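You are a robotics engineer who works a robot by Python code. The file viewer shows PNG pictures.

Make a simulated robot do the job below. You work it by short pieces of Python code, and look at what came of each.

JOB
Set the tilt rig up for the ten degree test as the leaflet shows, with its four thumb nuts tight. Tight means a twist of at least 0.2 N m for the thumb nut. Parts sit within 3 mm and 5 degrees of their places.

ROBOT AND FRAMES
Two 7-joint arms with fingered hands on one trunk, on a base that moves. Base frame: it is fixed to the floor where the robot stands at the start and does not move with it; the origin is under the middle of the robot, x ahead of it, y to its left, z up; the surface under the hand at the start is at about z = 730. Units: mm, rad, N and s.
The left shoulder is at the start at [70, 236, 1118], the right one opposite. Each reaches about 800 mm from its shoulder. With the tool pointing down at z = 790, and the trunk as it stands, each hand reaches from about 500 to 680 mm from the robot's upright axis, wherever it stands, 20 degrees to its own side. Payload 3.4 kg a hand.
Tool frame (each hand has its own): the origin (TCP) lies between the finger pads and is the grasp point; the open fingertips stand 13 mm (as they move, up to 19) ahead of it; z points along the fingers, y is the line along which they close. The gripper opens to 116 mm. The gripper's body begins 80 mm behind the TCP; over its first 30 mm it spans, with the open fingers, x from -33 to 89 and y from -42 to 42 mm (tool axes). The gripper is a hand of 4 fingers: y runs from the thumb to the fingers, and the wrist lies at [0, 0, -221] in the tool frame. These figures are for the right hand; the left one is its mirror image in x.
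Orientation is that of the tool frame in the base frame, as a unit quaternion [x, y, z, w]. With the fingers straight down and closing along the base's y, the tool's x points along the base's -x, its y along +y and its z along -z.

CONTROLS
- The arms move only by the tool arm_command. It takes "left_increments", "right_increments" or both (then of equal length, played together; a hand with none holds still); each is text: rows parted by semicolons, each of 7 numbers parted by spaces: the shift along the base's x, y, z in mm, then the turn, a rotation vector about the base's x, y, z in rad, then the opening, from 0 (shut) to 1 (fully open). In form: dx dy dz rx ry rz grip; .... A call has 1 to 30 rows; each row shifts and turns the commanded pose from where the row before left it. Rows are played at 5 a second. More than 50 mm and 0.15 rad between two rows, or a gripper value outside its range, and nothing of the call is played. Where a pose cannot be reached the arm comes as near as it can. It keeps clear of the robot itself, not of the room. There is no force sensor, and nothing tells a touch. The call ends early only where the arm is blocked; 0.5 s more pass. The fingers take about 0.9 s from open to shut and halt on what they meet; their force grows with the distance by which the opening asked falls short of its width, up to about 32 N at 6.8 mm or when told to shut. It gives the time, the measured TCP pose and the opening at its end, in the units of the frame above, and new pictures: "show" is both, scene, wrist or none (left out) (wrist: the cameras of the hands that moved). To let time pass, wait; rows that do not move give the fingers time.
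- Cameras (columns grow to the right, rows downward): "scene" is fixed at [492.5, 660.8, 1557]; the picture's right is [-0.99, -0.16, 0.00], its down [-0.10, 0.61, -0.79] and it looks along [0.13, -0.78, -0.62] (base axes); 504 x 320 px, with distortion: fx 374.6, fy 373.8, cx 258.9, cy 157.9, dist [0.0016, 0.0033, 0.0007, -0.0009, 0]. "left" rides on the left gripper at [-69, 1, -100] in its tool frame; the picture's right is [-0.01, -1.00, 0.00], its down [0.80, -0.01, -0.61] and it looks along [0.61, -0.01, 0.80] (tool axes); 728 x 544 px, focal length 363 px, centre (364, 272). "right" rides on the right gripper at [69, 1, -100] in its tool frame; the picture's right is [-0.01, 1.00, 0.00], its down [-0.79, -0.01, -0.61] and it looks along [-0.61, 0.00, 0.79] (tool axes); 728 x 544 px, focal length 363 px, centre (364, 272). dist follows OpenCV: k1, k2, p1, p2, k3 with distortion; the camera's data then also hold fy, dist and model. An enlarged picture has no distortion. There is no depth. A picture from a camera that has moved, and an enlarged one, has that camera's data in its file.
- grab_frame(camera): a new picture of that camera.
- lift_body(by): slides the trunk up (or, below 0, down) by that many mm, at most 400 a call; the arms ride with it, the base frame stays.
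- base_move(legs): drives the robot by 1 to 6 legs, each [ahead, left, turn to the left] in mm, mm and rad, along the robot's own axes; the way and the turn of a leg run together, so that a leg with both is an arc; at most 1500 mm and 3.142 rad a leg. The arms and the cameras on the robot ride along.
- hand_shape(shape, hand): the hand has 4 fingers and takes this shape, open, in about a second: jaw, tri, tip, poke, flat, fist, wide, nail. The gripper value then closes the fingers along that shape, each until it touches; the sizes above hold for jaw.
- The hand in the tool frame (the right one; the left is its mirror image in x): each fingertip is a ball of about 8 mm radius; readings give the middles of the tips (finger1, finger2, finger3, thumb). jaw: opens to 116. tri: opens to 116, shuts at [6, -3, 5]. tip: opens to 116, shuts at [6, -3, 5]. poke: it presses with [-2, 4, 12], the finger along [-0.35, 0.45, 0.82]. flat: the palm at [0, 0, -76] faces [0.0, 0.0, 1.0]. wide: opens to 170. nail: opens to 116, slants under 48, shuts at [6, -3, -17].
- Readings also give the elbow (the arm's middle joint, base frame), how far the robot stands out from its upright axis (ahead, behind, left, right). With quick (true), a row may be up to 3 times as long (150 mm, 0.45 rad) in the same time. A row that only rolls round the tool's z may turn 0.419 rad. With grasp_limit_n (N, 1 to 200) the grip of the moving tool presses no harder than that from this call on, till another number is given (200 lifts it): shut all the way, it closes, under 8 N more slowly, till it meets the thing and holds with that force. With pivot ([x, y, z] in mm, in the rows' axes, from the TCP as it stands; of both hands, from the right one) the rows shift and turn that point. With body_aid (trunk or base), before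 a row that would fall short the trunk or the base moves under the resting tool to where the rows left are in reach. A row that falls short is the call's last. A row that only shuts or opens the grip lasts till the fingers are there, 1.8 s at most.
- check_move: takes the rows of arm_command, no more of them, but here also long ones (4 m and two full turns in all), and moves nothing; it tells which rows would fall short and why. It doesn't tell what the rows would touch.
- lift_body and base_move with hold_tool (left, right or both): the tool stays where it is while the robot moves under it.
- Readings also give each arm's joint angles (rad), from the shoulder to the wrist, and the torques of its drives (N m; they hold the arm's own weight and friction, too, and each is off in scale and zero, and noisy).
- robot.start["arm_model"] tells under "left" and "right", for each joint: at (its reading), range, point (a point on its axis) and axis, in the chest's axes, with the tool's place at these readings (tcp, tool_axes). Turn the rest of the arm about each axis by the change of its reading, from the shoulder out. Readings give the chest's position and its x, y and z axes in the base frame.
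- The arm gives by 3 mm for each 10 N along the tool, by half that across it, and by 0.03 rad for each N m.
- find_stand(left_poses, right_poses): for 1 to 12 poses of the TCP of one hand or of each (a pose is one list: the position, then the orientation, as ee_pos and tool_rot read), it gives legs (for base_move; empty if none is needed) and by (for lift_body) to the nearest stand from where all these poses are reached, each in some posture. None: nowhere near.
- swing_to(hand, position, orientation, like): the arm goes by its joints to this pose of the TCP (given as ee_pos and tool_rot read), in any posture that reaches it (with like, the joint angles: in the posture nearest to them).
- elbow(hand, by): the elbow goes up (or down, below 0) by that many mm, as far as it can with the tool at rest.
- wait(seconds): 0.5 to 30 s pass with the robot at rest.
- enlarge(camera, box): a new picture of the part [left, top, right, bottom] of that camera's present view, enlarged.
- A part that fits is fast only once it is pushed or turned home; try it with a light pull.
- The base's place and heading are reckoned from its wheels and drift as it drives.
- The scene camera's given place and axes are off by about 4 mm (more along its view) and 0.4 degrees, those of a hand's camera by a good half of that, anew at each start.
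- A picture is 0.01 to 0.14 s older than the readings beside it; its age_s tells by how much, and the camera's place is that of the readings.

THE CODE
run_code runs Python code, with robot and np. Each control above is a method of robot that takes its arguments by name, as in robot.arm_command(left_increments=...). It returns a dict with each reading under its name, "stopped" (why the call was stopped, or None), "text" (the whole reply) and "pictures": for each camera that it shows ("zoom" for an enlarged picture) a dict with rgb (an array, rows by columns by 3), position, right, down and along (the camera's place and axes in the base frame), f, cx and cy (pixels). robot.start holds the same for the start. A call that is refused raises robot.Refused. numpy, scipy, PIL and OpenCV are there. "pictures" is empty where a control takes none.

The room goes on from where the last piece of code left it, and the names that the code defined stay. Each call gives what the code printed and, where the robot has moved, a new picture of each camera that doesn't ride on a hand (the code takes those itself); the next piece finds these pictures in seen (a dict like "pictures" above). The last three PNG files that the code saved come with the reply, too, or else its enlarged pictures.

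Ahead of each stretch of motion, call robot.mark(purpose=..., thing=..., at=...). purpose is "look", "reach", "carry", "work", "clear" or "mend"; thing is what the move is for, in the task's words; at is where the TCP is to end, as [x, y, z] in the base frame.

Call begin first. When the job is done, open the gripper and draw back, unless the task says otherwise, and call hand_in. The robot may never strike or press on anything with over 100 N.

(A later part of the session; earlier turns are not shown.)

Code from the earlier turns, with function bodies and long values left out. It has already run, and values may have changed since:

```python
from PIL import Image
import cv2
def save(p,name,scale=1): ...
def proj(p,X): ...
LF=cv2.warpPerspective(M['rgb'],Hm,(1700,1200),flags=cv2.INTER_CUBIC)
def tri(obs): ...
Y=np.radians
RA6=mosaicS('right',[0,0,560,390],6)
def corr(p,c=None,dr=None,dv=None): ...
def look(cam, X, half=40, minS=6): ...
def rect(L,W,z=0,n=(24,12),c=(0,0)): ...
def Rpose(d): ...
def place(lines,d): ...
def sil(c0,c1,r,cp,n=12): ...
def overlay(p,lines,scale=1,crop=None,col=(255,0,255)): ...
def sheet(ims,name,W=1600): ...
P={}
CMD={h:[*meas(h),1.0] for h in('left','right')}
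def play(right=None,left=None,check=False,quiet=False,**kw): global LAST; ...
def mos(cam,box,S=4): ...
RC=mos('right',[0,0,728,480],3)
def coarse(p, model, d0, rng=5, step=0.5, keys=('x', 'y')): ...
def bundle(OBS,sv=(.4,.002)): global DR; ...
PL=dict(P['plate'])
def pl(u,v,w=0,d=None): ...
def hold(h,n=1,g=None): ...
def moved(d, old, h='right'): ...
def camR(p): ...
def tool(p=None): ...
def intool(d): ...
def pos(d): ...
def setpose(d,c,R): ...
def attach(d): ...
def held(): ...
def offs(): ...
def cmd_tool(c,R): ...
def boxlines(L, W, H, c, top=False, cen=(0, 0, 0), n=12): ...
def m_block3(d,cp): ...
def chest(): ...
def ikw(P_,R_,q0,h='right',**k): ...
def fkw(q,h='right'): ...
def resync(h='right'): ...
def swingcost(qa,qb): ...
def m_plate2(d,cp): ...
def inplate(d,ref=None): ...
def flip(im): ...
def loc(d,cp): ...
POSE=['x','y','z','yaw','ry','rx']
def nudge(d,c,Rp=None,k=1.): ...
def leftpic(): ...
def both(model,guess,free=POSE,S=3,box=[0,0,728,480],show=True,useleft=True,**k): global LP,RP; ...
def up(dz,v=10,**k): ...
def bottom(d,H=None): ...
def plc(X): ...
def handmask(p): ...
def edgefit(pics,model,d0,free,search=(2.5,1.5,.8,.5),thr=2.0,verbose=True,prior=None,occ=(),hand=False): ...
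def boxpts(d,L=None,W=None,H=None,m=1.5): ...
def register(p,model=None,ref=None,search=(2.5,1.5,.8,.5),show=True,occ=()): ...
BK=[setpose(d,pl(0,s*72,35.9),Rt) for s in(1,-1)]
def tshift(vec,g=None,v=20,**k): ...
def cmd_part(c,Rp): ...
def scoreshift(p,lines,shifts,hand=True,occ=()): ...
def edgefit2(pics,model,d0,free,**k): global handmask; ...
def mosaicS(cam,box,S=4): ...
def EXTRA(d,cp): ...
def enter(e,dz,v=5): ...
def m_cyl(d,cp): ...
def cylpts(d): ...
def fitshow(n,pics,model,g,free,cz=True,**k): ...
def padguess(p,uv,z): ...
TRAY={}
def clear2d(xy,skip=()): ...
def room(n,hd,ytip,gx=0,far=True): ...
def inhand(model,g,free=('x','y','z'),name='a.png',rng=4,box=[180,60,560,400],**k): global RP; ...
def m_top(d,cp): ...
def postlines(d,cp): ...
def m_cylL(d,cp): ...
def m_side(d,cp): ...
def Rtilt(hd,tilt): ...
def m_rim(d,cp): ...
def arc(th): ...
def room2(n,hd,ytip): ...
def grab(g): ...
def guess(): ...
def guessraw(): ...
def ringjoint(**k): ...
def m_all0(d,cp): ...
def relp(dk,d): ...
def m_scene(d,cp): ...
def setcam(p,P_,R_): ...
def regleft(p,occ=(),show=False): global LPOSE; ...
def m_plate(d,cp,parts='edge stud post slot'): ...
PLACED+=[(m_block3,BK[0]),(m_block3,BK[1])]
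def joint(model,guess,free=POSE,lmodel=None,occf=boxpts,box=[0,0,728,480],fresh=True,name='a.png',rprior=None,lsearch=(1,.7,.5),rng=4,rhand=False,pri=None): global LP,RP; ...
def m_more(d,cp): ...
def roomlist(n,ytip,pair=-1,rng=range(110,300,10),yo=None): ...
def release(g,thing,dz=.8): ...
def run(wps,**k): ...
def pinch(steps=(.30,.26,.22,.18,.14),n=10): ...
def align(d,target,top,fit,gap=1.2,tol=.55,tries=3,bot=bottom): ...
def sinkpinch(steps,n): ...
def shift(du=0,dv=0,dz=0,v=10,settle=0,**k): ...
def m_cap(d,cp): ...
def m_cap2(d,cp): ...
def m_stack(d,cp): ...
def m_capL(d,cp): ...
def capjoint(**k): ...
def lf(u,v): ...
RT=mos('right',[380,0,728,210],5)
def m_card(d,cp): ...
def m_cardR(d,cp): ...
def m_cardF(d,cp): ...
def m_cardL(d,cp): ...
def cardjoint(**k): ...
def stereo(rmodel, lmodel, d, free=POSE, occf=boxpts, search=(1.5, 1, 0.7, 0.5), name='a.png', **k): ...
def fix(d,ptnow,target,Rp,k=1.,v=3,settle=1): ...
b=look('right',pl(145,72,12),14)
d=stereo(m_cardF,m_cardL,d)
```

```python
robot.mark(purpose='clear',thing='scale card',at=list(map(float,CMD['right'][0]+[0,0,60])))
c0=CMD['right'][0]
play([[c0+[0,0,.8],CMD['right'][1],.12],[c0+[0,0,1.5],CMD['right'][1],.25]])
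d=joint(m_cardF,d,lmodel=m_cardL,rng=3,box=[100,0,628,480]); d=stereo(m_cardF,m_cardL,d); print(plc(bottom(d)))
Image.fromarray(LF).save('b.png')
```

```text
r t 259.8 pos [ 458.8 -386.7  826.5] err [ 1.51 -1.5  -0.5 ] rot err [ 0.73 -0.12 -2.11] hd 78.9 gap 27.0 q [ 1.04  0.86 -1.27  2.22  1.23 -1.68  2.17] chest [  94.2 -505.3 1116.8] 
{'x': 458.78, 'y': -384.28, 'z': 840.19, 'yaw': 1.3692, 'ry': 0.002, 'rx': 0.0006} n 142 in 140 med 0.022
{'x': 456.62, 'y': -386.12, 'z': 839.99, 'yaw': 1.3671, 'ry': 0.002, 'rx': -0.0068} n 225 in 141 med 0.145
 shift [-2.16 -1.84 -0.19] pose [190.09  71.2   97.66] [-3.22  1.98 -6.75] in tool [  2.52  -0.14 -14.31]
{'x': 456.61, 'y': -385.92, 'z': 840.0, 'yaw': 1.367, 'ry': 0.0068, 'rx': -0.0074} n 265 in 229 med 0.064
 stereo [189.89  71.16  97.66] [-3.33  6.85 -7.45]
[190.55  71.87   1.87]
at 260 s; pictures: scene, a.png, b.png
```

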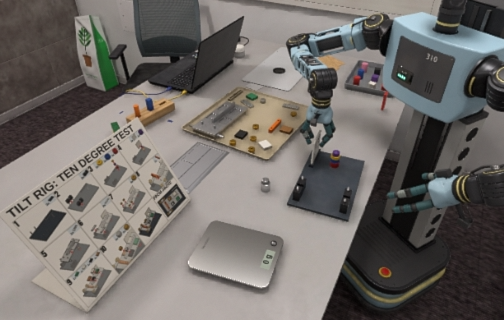

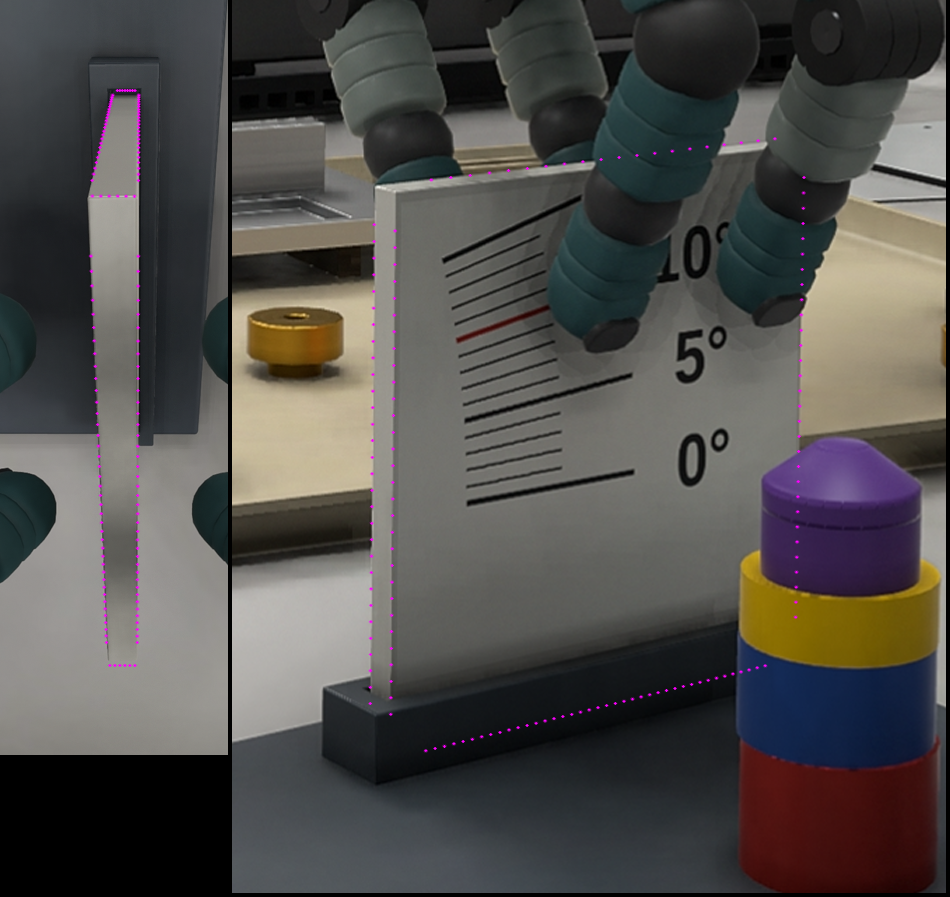

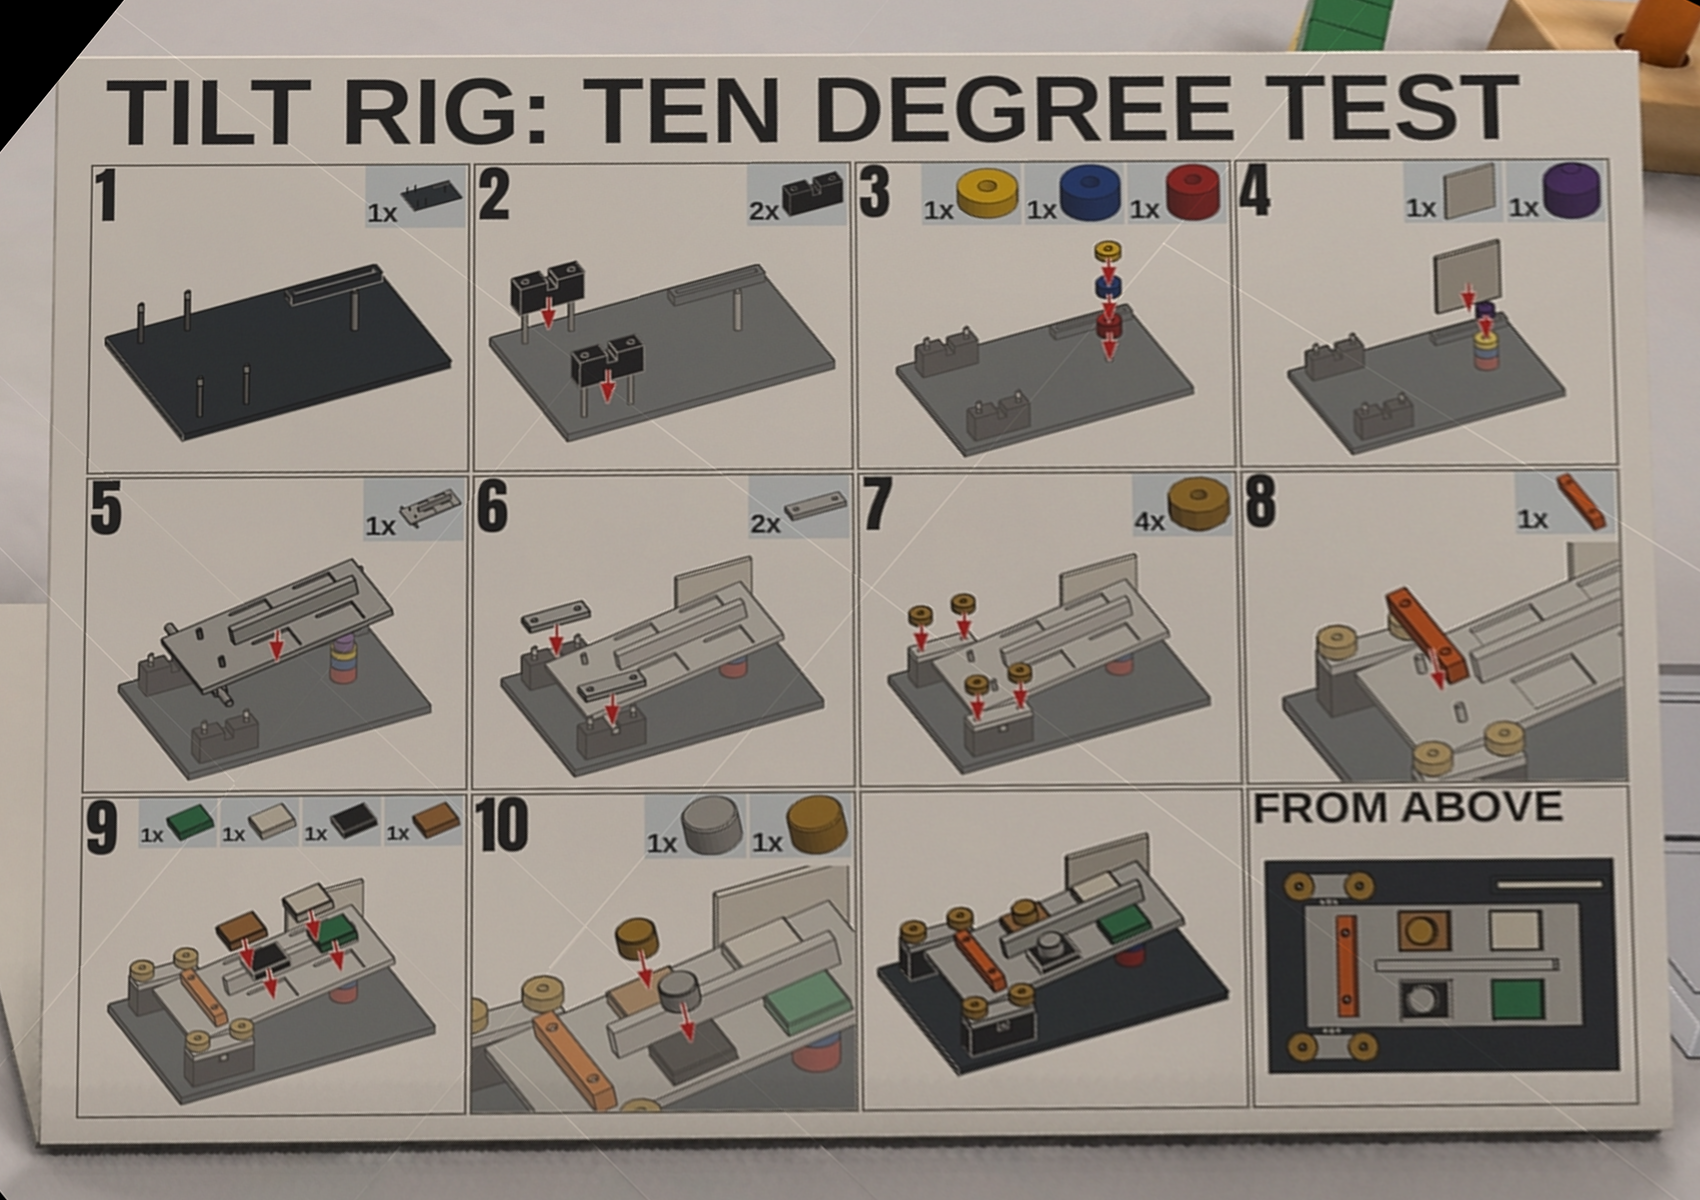

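```python
CARD=dict(d)
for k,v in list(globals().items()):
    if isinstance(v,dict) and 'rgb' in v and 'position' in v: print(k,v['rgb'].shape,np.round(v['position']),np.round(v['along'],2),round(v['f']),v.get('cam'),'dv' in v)
print(P); print(TRAY.keys()); print(PLACED); print(PL); print(BK)
```

```text
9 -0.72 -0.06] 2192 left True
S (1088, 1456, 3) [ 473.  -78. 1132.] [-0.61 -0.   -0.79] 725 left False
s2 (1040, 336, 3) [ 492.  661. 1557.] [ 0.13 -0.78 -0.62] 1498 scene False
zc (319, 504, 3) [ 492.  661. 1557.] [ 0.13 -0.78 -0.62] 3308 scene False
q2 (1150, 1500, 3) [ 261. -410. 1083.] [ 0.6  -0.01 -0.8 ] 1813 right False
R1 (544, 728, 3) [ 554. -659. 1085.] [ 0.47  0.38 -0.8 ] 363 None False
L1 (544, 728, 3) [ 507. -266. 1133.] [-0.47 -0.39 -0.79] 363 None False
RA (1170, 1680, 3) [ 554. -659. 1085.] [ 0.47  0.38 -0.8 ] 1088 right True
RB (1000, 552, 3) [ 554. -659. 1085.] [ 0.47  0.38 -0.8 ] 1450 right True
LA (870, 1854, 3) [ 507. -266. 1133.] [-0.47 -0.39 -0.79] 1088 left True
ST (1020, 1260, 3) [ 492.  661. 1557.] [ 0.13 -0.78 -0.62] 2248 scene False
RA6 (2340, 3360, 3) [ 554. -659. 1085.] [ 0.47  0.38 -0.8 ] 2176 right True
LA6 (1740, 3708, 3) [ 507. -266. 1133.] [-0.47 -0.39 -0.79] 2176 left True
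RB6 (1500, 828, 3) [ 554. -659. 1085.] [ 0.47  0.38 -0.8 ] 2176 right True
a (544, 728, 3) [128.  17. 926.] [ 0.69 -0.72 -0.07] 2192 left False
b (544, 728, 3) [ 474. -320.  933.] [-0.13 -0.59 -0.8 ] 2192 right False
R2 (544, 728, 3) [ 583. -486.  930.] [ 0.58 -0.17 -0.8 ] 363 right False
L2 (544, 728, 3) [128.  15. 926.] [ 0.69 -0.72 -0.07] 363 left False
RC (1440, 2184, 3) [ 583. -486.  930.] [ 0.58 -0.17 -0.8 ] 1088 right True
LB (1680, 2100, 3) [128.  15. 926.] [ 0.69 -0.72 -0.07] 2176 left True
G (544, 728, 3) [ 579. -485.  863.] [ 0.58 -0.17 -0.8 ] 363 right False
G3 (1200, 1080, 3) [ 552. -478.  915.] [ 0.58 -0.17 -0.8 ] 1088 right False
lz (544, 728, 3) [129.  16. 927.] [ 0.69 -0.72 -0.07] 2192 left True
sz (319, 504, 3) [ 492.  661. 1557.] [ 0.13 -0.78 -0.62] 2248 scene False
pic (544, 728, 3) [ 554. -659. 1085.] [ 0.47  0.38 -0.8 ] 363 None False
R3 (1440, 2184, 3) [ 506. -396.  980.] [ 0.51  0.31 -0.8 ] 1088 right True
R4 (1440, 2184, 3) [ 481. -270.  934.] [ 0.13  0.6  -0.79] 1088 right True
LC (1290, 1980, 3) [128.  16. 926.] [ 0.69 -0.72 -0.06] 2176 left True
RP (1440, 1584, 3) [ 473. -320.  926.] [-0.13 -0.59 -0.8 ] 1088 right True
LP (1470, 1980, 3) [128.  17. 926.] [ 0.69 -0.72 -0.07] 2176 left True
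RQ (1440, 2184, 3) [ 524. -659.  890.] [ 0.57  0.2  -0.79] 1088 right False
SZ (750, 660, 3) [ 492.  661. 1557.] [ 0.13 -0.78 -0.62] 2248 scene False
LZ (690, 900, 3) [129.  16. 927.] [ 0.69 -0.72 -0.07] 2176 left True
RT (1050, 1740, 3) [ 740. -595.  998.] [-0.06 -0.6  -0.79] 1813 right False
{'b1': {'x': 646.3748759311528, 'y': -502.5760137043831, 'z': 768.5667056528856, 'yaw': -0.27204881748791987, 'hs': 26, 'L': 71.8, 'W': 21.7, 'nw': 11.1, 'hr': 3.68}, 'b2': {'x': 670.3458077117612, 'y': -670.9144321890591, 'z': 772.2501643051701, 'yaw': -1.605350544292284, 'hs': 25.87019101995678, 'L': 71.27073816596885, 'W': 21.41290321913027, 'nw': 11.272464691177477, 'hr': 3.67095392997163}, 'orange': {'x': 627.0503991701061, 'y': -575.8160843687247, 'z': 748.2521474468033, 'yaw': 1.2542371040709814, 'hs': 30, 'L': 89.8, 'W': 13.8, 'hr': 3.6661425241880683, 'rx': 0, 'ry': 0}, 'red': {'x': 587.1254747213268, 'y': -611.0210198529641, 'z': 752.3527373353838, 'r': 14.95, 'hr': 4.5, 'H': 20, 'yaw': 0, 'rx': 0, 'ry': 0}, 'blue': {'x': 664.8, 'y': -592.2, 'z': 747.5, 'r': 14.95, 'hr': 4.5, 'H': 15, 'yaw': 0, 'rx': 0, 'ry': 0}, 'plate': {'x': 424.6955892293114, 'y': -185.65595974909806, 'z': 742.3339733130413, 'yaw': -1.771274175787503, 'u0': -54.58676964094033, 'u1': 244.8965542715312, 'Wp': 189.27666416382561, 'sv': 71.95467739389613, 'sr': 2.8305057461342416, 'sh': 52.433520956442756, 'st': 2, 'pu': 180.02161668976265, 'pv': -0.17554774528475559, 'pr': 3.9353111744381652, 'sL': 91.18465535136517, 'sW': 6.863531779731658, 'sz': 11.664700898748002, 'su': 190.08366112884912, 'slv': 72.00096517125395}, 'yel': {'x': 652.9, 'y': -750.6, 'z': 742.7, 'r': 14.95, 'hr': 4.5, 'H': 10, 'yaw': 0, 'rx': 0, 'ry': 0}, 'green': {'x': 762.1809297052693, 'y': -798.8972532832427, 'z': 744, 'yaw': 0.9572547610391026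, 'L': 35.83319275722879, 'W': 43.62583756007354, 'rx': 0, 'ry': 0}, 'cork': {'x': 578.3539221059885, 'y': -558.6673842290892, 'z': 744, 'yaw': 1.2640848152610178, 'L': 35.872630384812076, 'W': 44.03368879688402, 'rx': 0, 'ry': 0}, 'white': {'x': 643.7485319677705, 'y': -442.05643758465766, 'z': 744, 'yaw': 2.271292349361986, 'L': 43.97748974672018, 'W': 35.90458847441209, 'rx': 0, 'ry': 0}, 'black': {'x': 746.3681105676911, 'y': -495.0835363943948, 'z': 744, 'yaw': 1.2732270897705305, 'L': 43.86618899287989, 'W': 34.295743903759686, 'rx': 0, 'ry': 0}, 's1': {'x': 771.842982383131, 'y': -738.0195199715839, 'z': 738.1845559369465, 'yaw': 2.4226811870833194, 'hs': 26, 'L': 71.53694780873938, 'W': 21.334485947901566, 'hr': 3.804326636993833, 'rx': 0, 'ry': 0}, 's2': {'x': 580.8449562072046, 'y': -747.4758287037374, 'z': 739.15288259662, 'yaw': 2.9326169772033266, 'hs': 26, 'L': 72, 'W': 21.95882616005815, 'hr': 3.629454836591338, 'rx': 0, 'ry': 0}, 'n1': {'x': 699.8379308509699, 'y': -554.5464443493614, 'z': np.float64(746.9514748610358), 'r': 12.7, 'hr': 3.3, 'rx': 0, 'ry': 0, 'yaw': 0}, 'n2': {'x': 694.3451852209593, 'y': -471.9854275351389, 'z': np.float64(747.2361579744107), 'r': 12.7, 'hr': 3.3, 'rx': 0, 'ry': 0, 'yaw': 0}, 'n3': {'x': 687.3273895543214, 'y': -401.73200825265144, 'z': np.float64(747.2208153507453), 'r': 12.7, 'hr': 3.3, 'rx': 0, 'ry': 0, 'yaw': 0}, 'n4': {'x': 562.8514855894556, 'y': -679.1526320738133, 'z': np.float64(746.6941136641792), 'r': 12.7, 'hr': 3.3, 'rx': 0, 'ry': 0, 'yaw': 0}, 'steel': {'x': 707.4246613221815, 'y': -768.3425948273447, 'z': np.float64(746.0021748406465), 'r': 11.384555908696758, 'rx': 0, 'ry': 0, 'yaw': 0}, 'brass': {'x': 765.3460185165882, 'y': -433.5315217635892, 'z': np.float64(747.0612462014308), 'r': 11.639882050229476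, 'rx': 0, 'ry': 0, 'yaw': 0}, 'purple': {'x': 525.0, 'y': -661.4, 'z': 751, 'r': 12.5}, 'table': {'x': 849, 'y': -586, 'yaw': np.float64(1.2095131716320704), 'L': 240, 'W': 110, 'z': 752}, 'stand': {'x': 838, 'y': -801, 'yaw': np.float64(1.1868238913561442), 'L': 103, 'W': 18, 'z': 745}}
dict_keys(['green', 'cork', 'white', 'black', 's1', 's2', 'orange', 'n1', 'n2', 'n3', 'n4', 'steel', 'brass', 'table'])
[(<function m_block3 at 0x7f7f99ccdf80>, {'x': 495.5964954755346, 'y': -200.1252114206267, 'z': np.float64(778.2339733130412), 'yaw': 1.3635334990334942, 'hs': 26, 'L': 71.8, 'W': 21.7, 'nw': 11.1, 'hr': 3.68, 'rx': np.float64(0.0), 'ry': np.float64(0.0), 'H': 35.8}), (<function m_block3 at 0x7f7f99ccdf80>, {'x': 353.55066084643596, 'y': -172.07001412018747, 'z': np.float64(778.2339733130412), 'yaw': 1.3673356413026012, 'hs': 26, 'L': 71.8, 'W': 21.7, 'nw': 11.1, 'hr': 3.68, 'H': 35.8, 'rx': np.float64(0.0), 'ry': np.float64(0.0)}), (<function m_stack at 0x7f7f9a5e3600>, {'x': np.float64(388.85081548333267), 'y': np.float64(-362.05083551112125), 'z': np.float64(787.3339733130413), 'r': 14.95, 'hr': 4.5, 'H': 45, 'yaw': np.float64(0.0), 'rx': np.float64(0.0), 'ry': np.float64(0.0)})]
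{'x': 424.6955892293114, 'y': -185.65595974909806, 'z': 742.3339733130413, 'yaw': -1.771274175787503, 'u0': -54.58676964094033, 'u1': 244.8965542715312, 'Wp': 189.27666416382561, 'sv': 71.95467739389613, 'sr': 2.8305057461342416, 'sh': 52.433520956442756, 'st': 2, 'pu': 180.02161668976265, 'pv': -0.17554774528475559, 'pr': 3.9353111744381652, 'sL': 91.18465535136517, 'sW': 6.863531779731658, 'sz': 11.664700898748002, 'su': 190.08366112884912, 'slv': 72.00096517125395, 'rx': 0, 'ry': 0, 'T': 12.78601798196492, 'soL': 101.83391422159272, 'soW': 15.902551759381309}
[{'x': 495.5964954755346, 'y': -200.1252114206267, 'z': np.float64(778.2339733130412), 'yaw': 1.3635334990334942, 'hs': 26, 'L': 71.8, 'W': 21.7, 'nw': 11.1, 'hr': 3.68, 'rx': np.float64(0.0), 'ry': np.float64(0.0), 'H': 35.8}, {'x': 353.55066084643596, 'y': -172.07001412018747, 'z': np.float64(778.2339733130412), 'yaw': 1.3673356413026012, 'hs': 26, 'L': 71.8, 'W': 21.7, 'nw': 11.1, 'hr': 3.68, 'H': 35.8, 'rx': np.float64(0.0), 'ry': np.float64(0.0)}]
at 260 s; pictures: none, as the robot has not moved
```

```python
def crop(p,pts,m=40,scale=1):
    uv=proj(corr(p),np.array(pts)); lo=np.maximum(uv.min(0)-m,0).astype(int); hi=(uv.max(0)+m).astype(int)
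    im=np.asarray(p['rgb'])[lo[1]:hi[1],lo[0]:hi[0]].astype('uint8'); print('crop',lo,hi,im.shape)
    return cv2.resize(np.ascontiguousarray(im),None,fx=scale,fy=scale,interpolation=cv2.INTER_CUBIC)
tp=boxpts(dict(P['table'],z=785,rx=0,ry=0),L=270,W=180,H=52)
Image.fromarray(crop(RA6,tp,0)).save('a.png'); Image.fromarray(crop(RC,tp,0)).save('b.png'); save(RT,'c.png')
```

```text
crop [459 863] [2258 2393] (1477, 1799, 3)
crop [331 929] [1651 1528] (511, 1320, 3)
at 260 s; pictures: a.png, b.png, c.png
```

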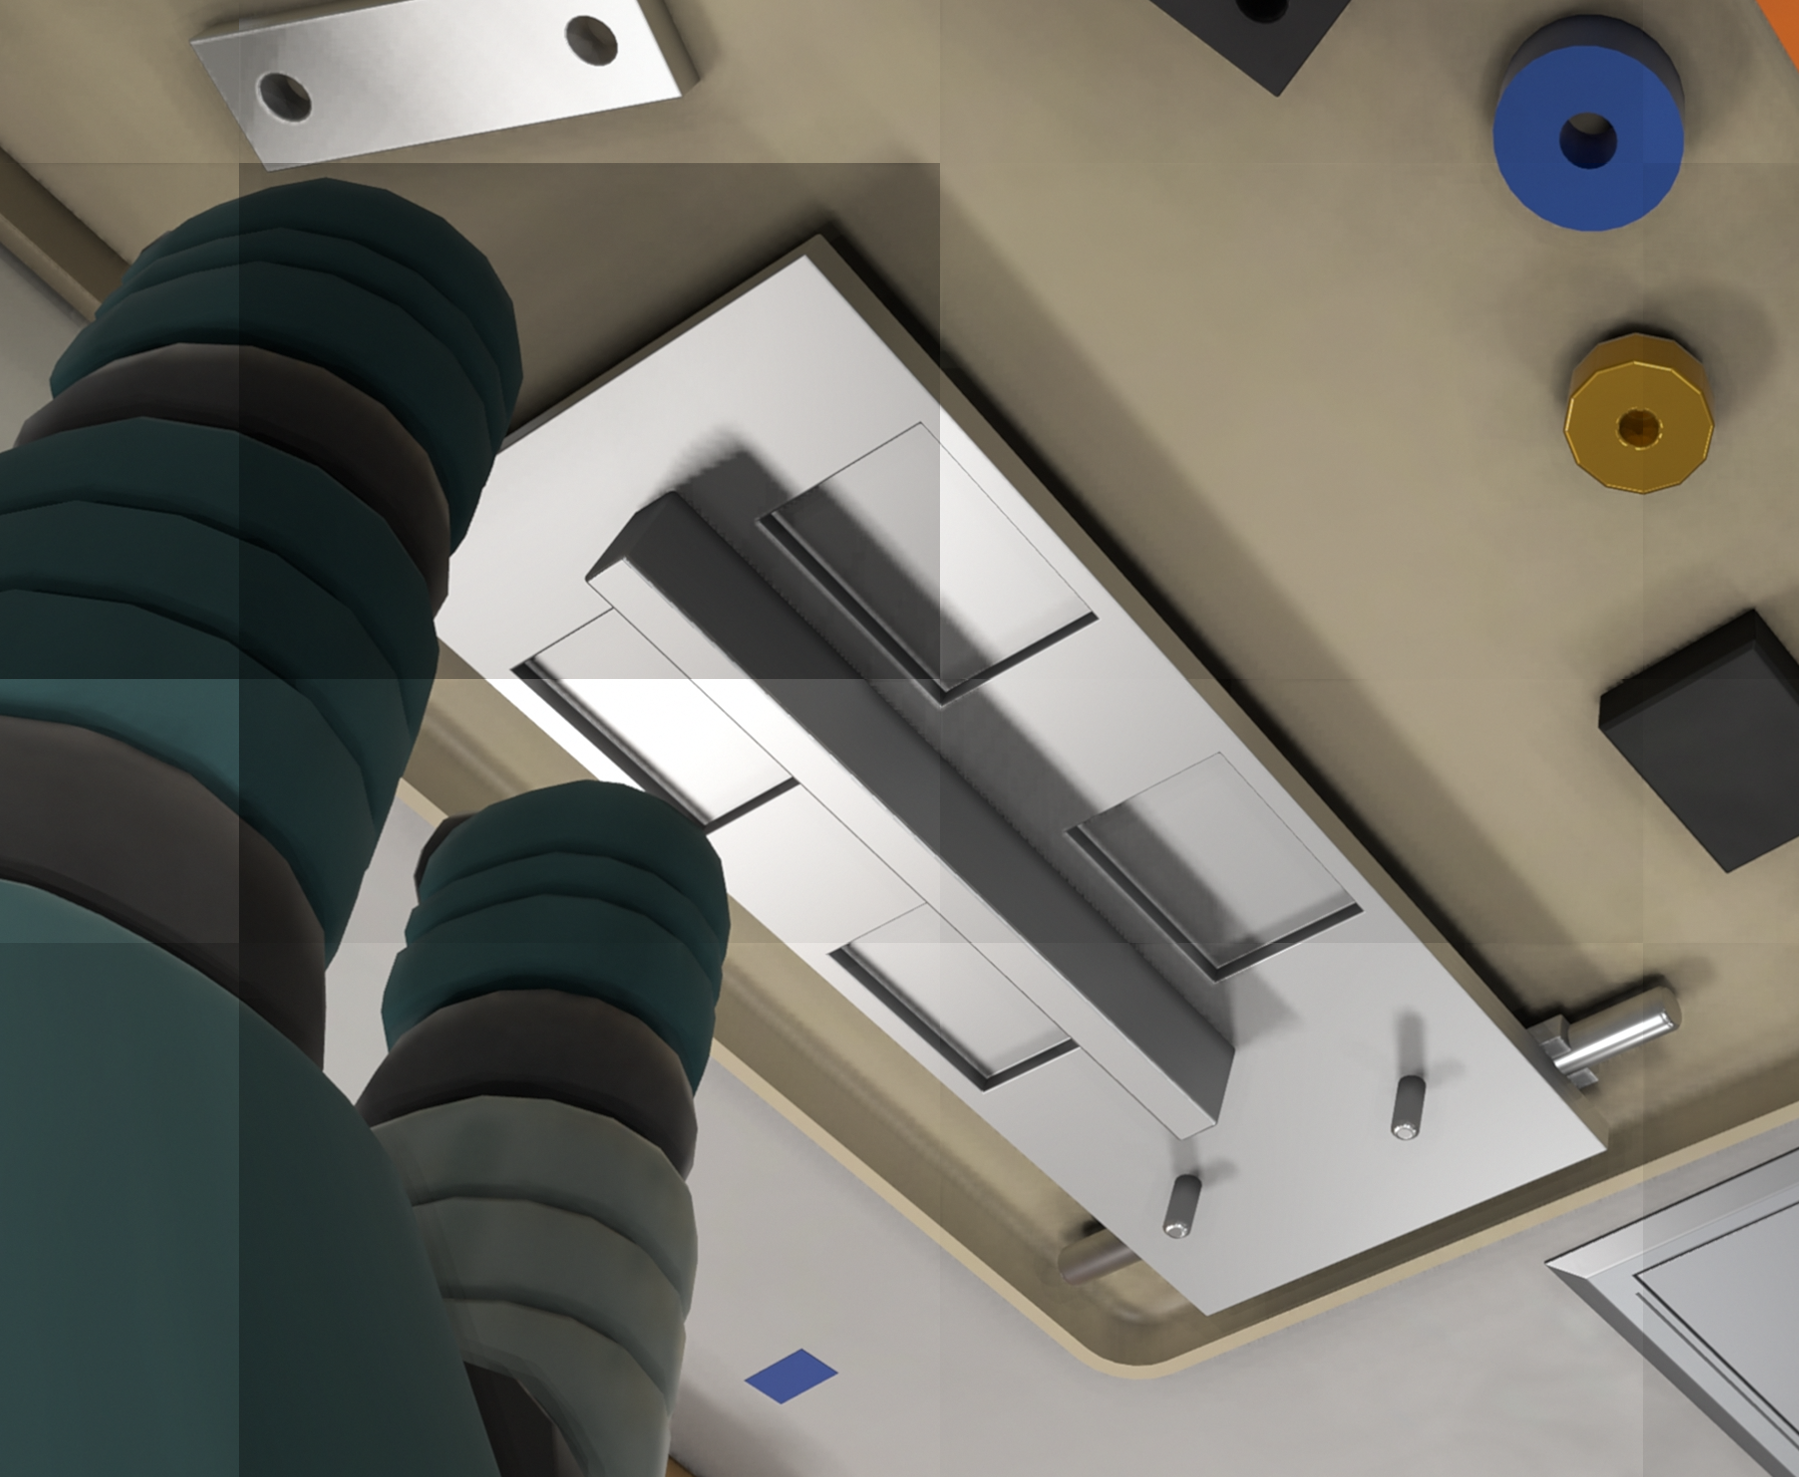

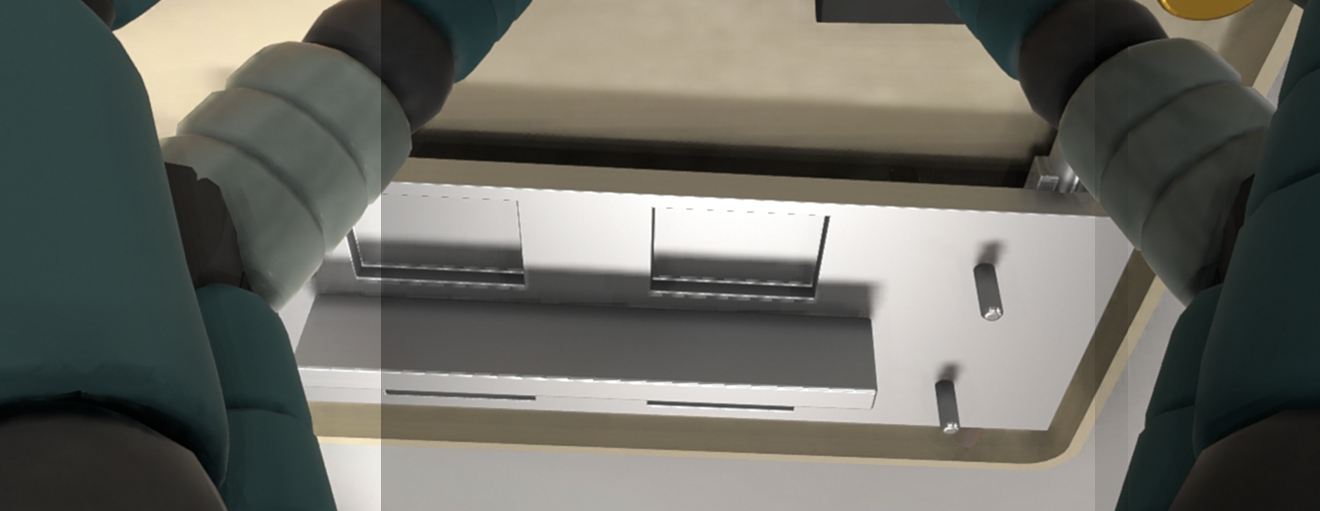

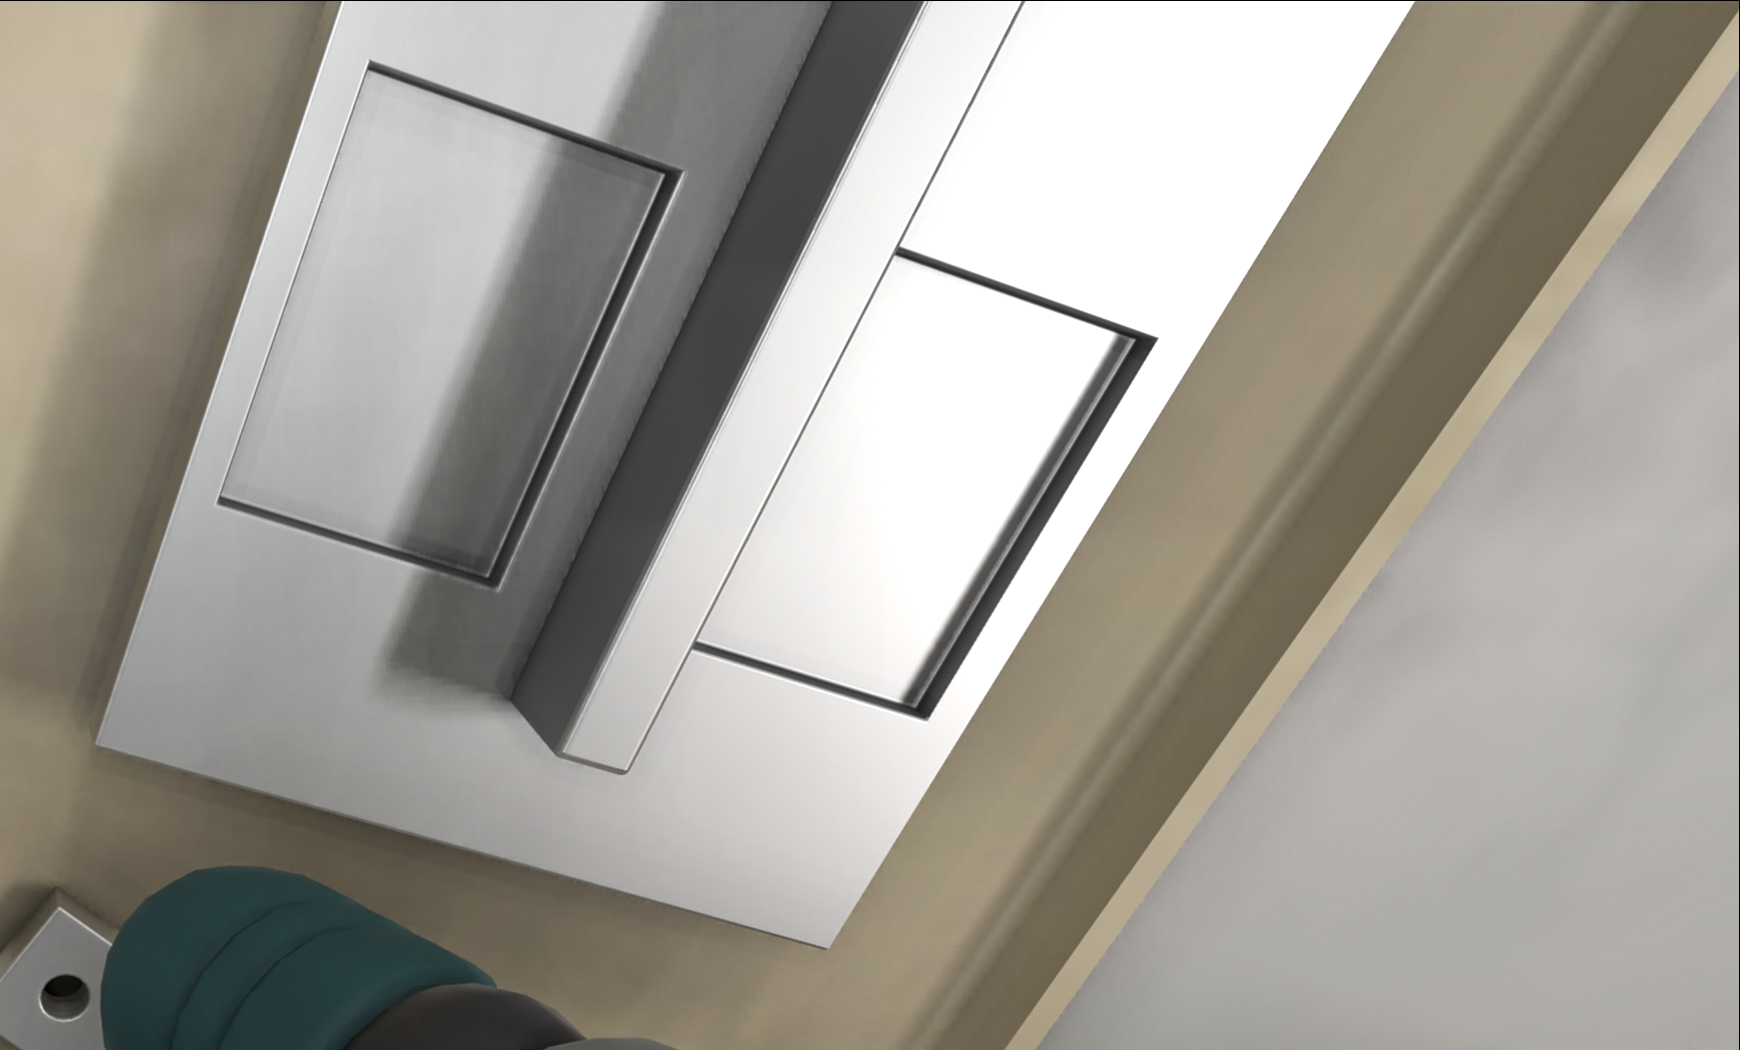

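```python
qa,qc,qt=corr(RA6),corr(RC),corr(RT)
A_=lambda u,v:(qa,u+459,v+863); C_=lambda u,v:(qc,u+331,v+929); T_=lambda u,v:(qt,u,v)
F=dict(cornerFar=[A_(805,256),T_(97,744)],cornerPiv=[A_(1207,1315),C_(1047,430)],
 pkHo=[A_(921,422),T_(218,503)],pkHi=[A_(756,519),T_(498,590)],pkHi2=[A_(941,706),T_(683,171),C_(525,286)],pkHo2=[A_(1099,618),T_(369,61),C_(518,201)],
 pkLo=[A_(1220,752),C_(653,207)],pkLi=[A_(1064,831),C_(651,291)],pkLi2=[A_(1215,982),C_(816,299)],pkLo2=[A_(1364,911),C_(829,215)],
 pkHfar=[A_(510,670),T_(928,719)],
 ribTop1=[A_(625,558),T_(561,755)],ribTop2=[A_(586,579),T_(628,772)],ribTop3=[A_(1216,1124),C_(876,389)],ribTop4=[A_(1181,1140),C_(873,409)],ribB1=[A_(673,491),T_(511,699)],ribB3=[A_(1234,1049),C_(872,319)],
 pin1=[A_(1405,1132),C_(993,314)],pin2=[A_(1176,1231),C_(951,428)])
T0=dict(x=849,y=-586,z=752,yaw=Y(69.3+180))
for k,o in F.items():
    X,e=tri(o); print(k,X,e,Rpose(T0).T@(X-pos(T0)))
```

```text
cornerFar [ 759.96 -679.55  747.06] [0.73, 0.73] [118.99 -50.22  -4.94]
cornerPiv [ 943.15 -493.33  751.85] [0.21, 0.21] [-119.97   55.32   -0.15]
pkHo [ 776.22 -651.14  746.22] [0.62, 0.62] [ 86.66 -45.06  -5.78]
pkHi [ 812.4  -665.05  745.67] [0.68, 0.68] [86.89 -6.3  -6.33]
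pkHi2 [ 826.45 -621.46  749.92] [1.29, 1.34, 1.02] [41.14 -8.56 -2.08]
pkHo2 [ 790.98 -608.11  749.73] [1.17, 1.16, 0.91] [ 41.19 -46.46  -2.27]
pkLo [ 800.7  -575.64  751.66] [0.14, 0.14] [  7.38 -48.85  -0.34]
pkLi [ 836.31 -589.    751.22] [0.25, 0.25] [  7.29 -10.82  -0.78]
pkLi2 [ 852.   -545.94  751.58] [0.37, 0.37] [-38.53 -11.36  -0.42]
pkLo2 [ 816.59 -533.13  751.68] [0.02, 0.02] [-38.   -49.    -0.32]
pkHfar [ 871.69 -687.04  745.66] [0.97, 0.97] [86.5  56.94 -6.34]
ribTop1 [ 815.14 -678.48  769.2 ] [1.04, 1.04] [98.48  1.02 17.2 ]
ribTop2 [ 824.17 -681.95  768.  ] [0.96, 0.96] [98.54 10.69 16.  ]
ribTop3 [ 865.31 -533.3   772.85] [0.12, 0.12] [-55.06  -3.37  20.85]
ribTop4 [ 873.6  -536.31  773.4 ] [0.27, 0.27] [-55.18   5.45  21.4 ]
ribB1 [ 814.97 -678.65  747.28] [0.78, 0.78] [98.69  0.92 -4.72]
ribB3 [ 865.7  -533.1   751.79] [0.38, 0.38] [-55.39  -3.08  -0.21]
pin1 [ 851.11 -498.39  765.07] [0.02, 0.02] [-82.7  -29.    13.07]
pin2 [ 907.52 -519.55  764.8 ] [0.06, 0.06] [-82.84  31.26  12.8 ]
at 260 s; pictures: none, as the robot has not moved
```

```python
def m_tab(d,cp,pockets=True,rib=True):
    c=loc(d,cp); L=rect(d['L'],d['W'],0,(60,30))
    r=d.get('ref',d)
    def vis(l):
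        # drop the points hidden by the rib
        t=np.linspace(0.002,1,400)[:,None,None]**2; S=l[None]+t*(c-l)[None]
        hid=((S[...,0]>r['r0']-1)&(S[...,0]<r['r1']+1)&(abs(S[...,1])<r['rw']/2+1)&(S[...,2]<r['rh']+1)&(S[...,2]>0)).any(0); return ~hid
    out=[]
    def pk(e): return sum([rect(e['pL'],e['pW'],0,(16,14),(x,s*e['py'])) for x in(e['p0'],e['p1']) for s in(1,-1)],[]) if pockets else []
    for l,l0 in zip(L+pk(d),rect(r['L'],r['W'],0,(60,30))+pk(r)):
        ok=vis(l0)
        if ok.sum()>2: out.append(l[ok])
    if rib:
        cx=(d['r0']+d['r1'])/2; out+=rect(d['r1']-d['r0'],d['rw'],d['rh'],(40,5),(cx,0))+boxlines(d['r1']-d['r0'],d['rw'],d['rh'],c,cen=(cx,0,d['rh']))
    return place(out,d)
def m_pins(d,cp):
    c=loc(d,cp); return place(sum([sil([d['pinx'],s*30,1],[d['pinx'],s*30,d['pinh']-2],d['pinr'],c,8) for s in(1,-1)],[]),d)
def m_axle(d,cp):
    c=loc(d,cp); return place(sum([sil([d['ax'],s*64,d['az']],[d['ax'],s*80,d['az']],d['ar'],c,10) for s in(1,-1)],[]),d)
TB=dict(x=849.5,y=-585.5,z=749.8,yaw=Y(249.9),ry=.026,rx=0,L=240,W=110,pL=45.5,pW=37.5,p0=-15.5,p1=64,py=30,r0=-55,r1=99,rw=9,rh=21.5,pinx=-83,pinh=13,pinr=2.5,ax=-100,az=-14,ar=5)
fits={}
for nm,p in (('A',RA6),('C',RC),('T',RT)):
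    fits[nm]=edgefit([p],m_tab,coarse(p,m_tab,TB,4),POSE,search=(2,1.5,1,.6),hand=True,thr=1)
sheet([overlay(RA6,m_tab(fits['A'],qa['position'])+m_pins(fits['A'],qa['position'])+m_axle(fits['A'],qa['position']),1,100)],'a.png'); sheet([overlay(RT,m_tab(fits['T'],qt['position']),1)],'b.png')
```

```text
{'x': 849.2, 'y': -586.94, 'z': 752.03, 'yaw': 4.3557, 'ry': 0.0061, 'rx': -0.0064} n 421 in 338 med 0.073
{'x': 848.94, 'y': -586.19, 'z': 752.36, 'yaw': 4.3525, 'ry': -0.0001, 'rx': -0.0005} n 340 in 277 med 0.068
{'x': 852.3, 'y': -586.59, 'z': 753.94, 'yaw': 4.3649, 'ry': 0.04, 'rx': 0.0005} n 225 in 123 med 0.172
at 260 s; pictures: a.png, b.png
```

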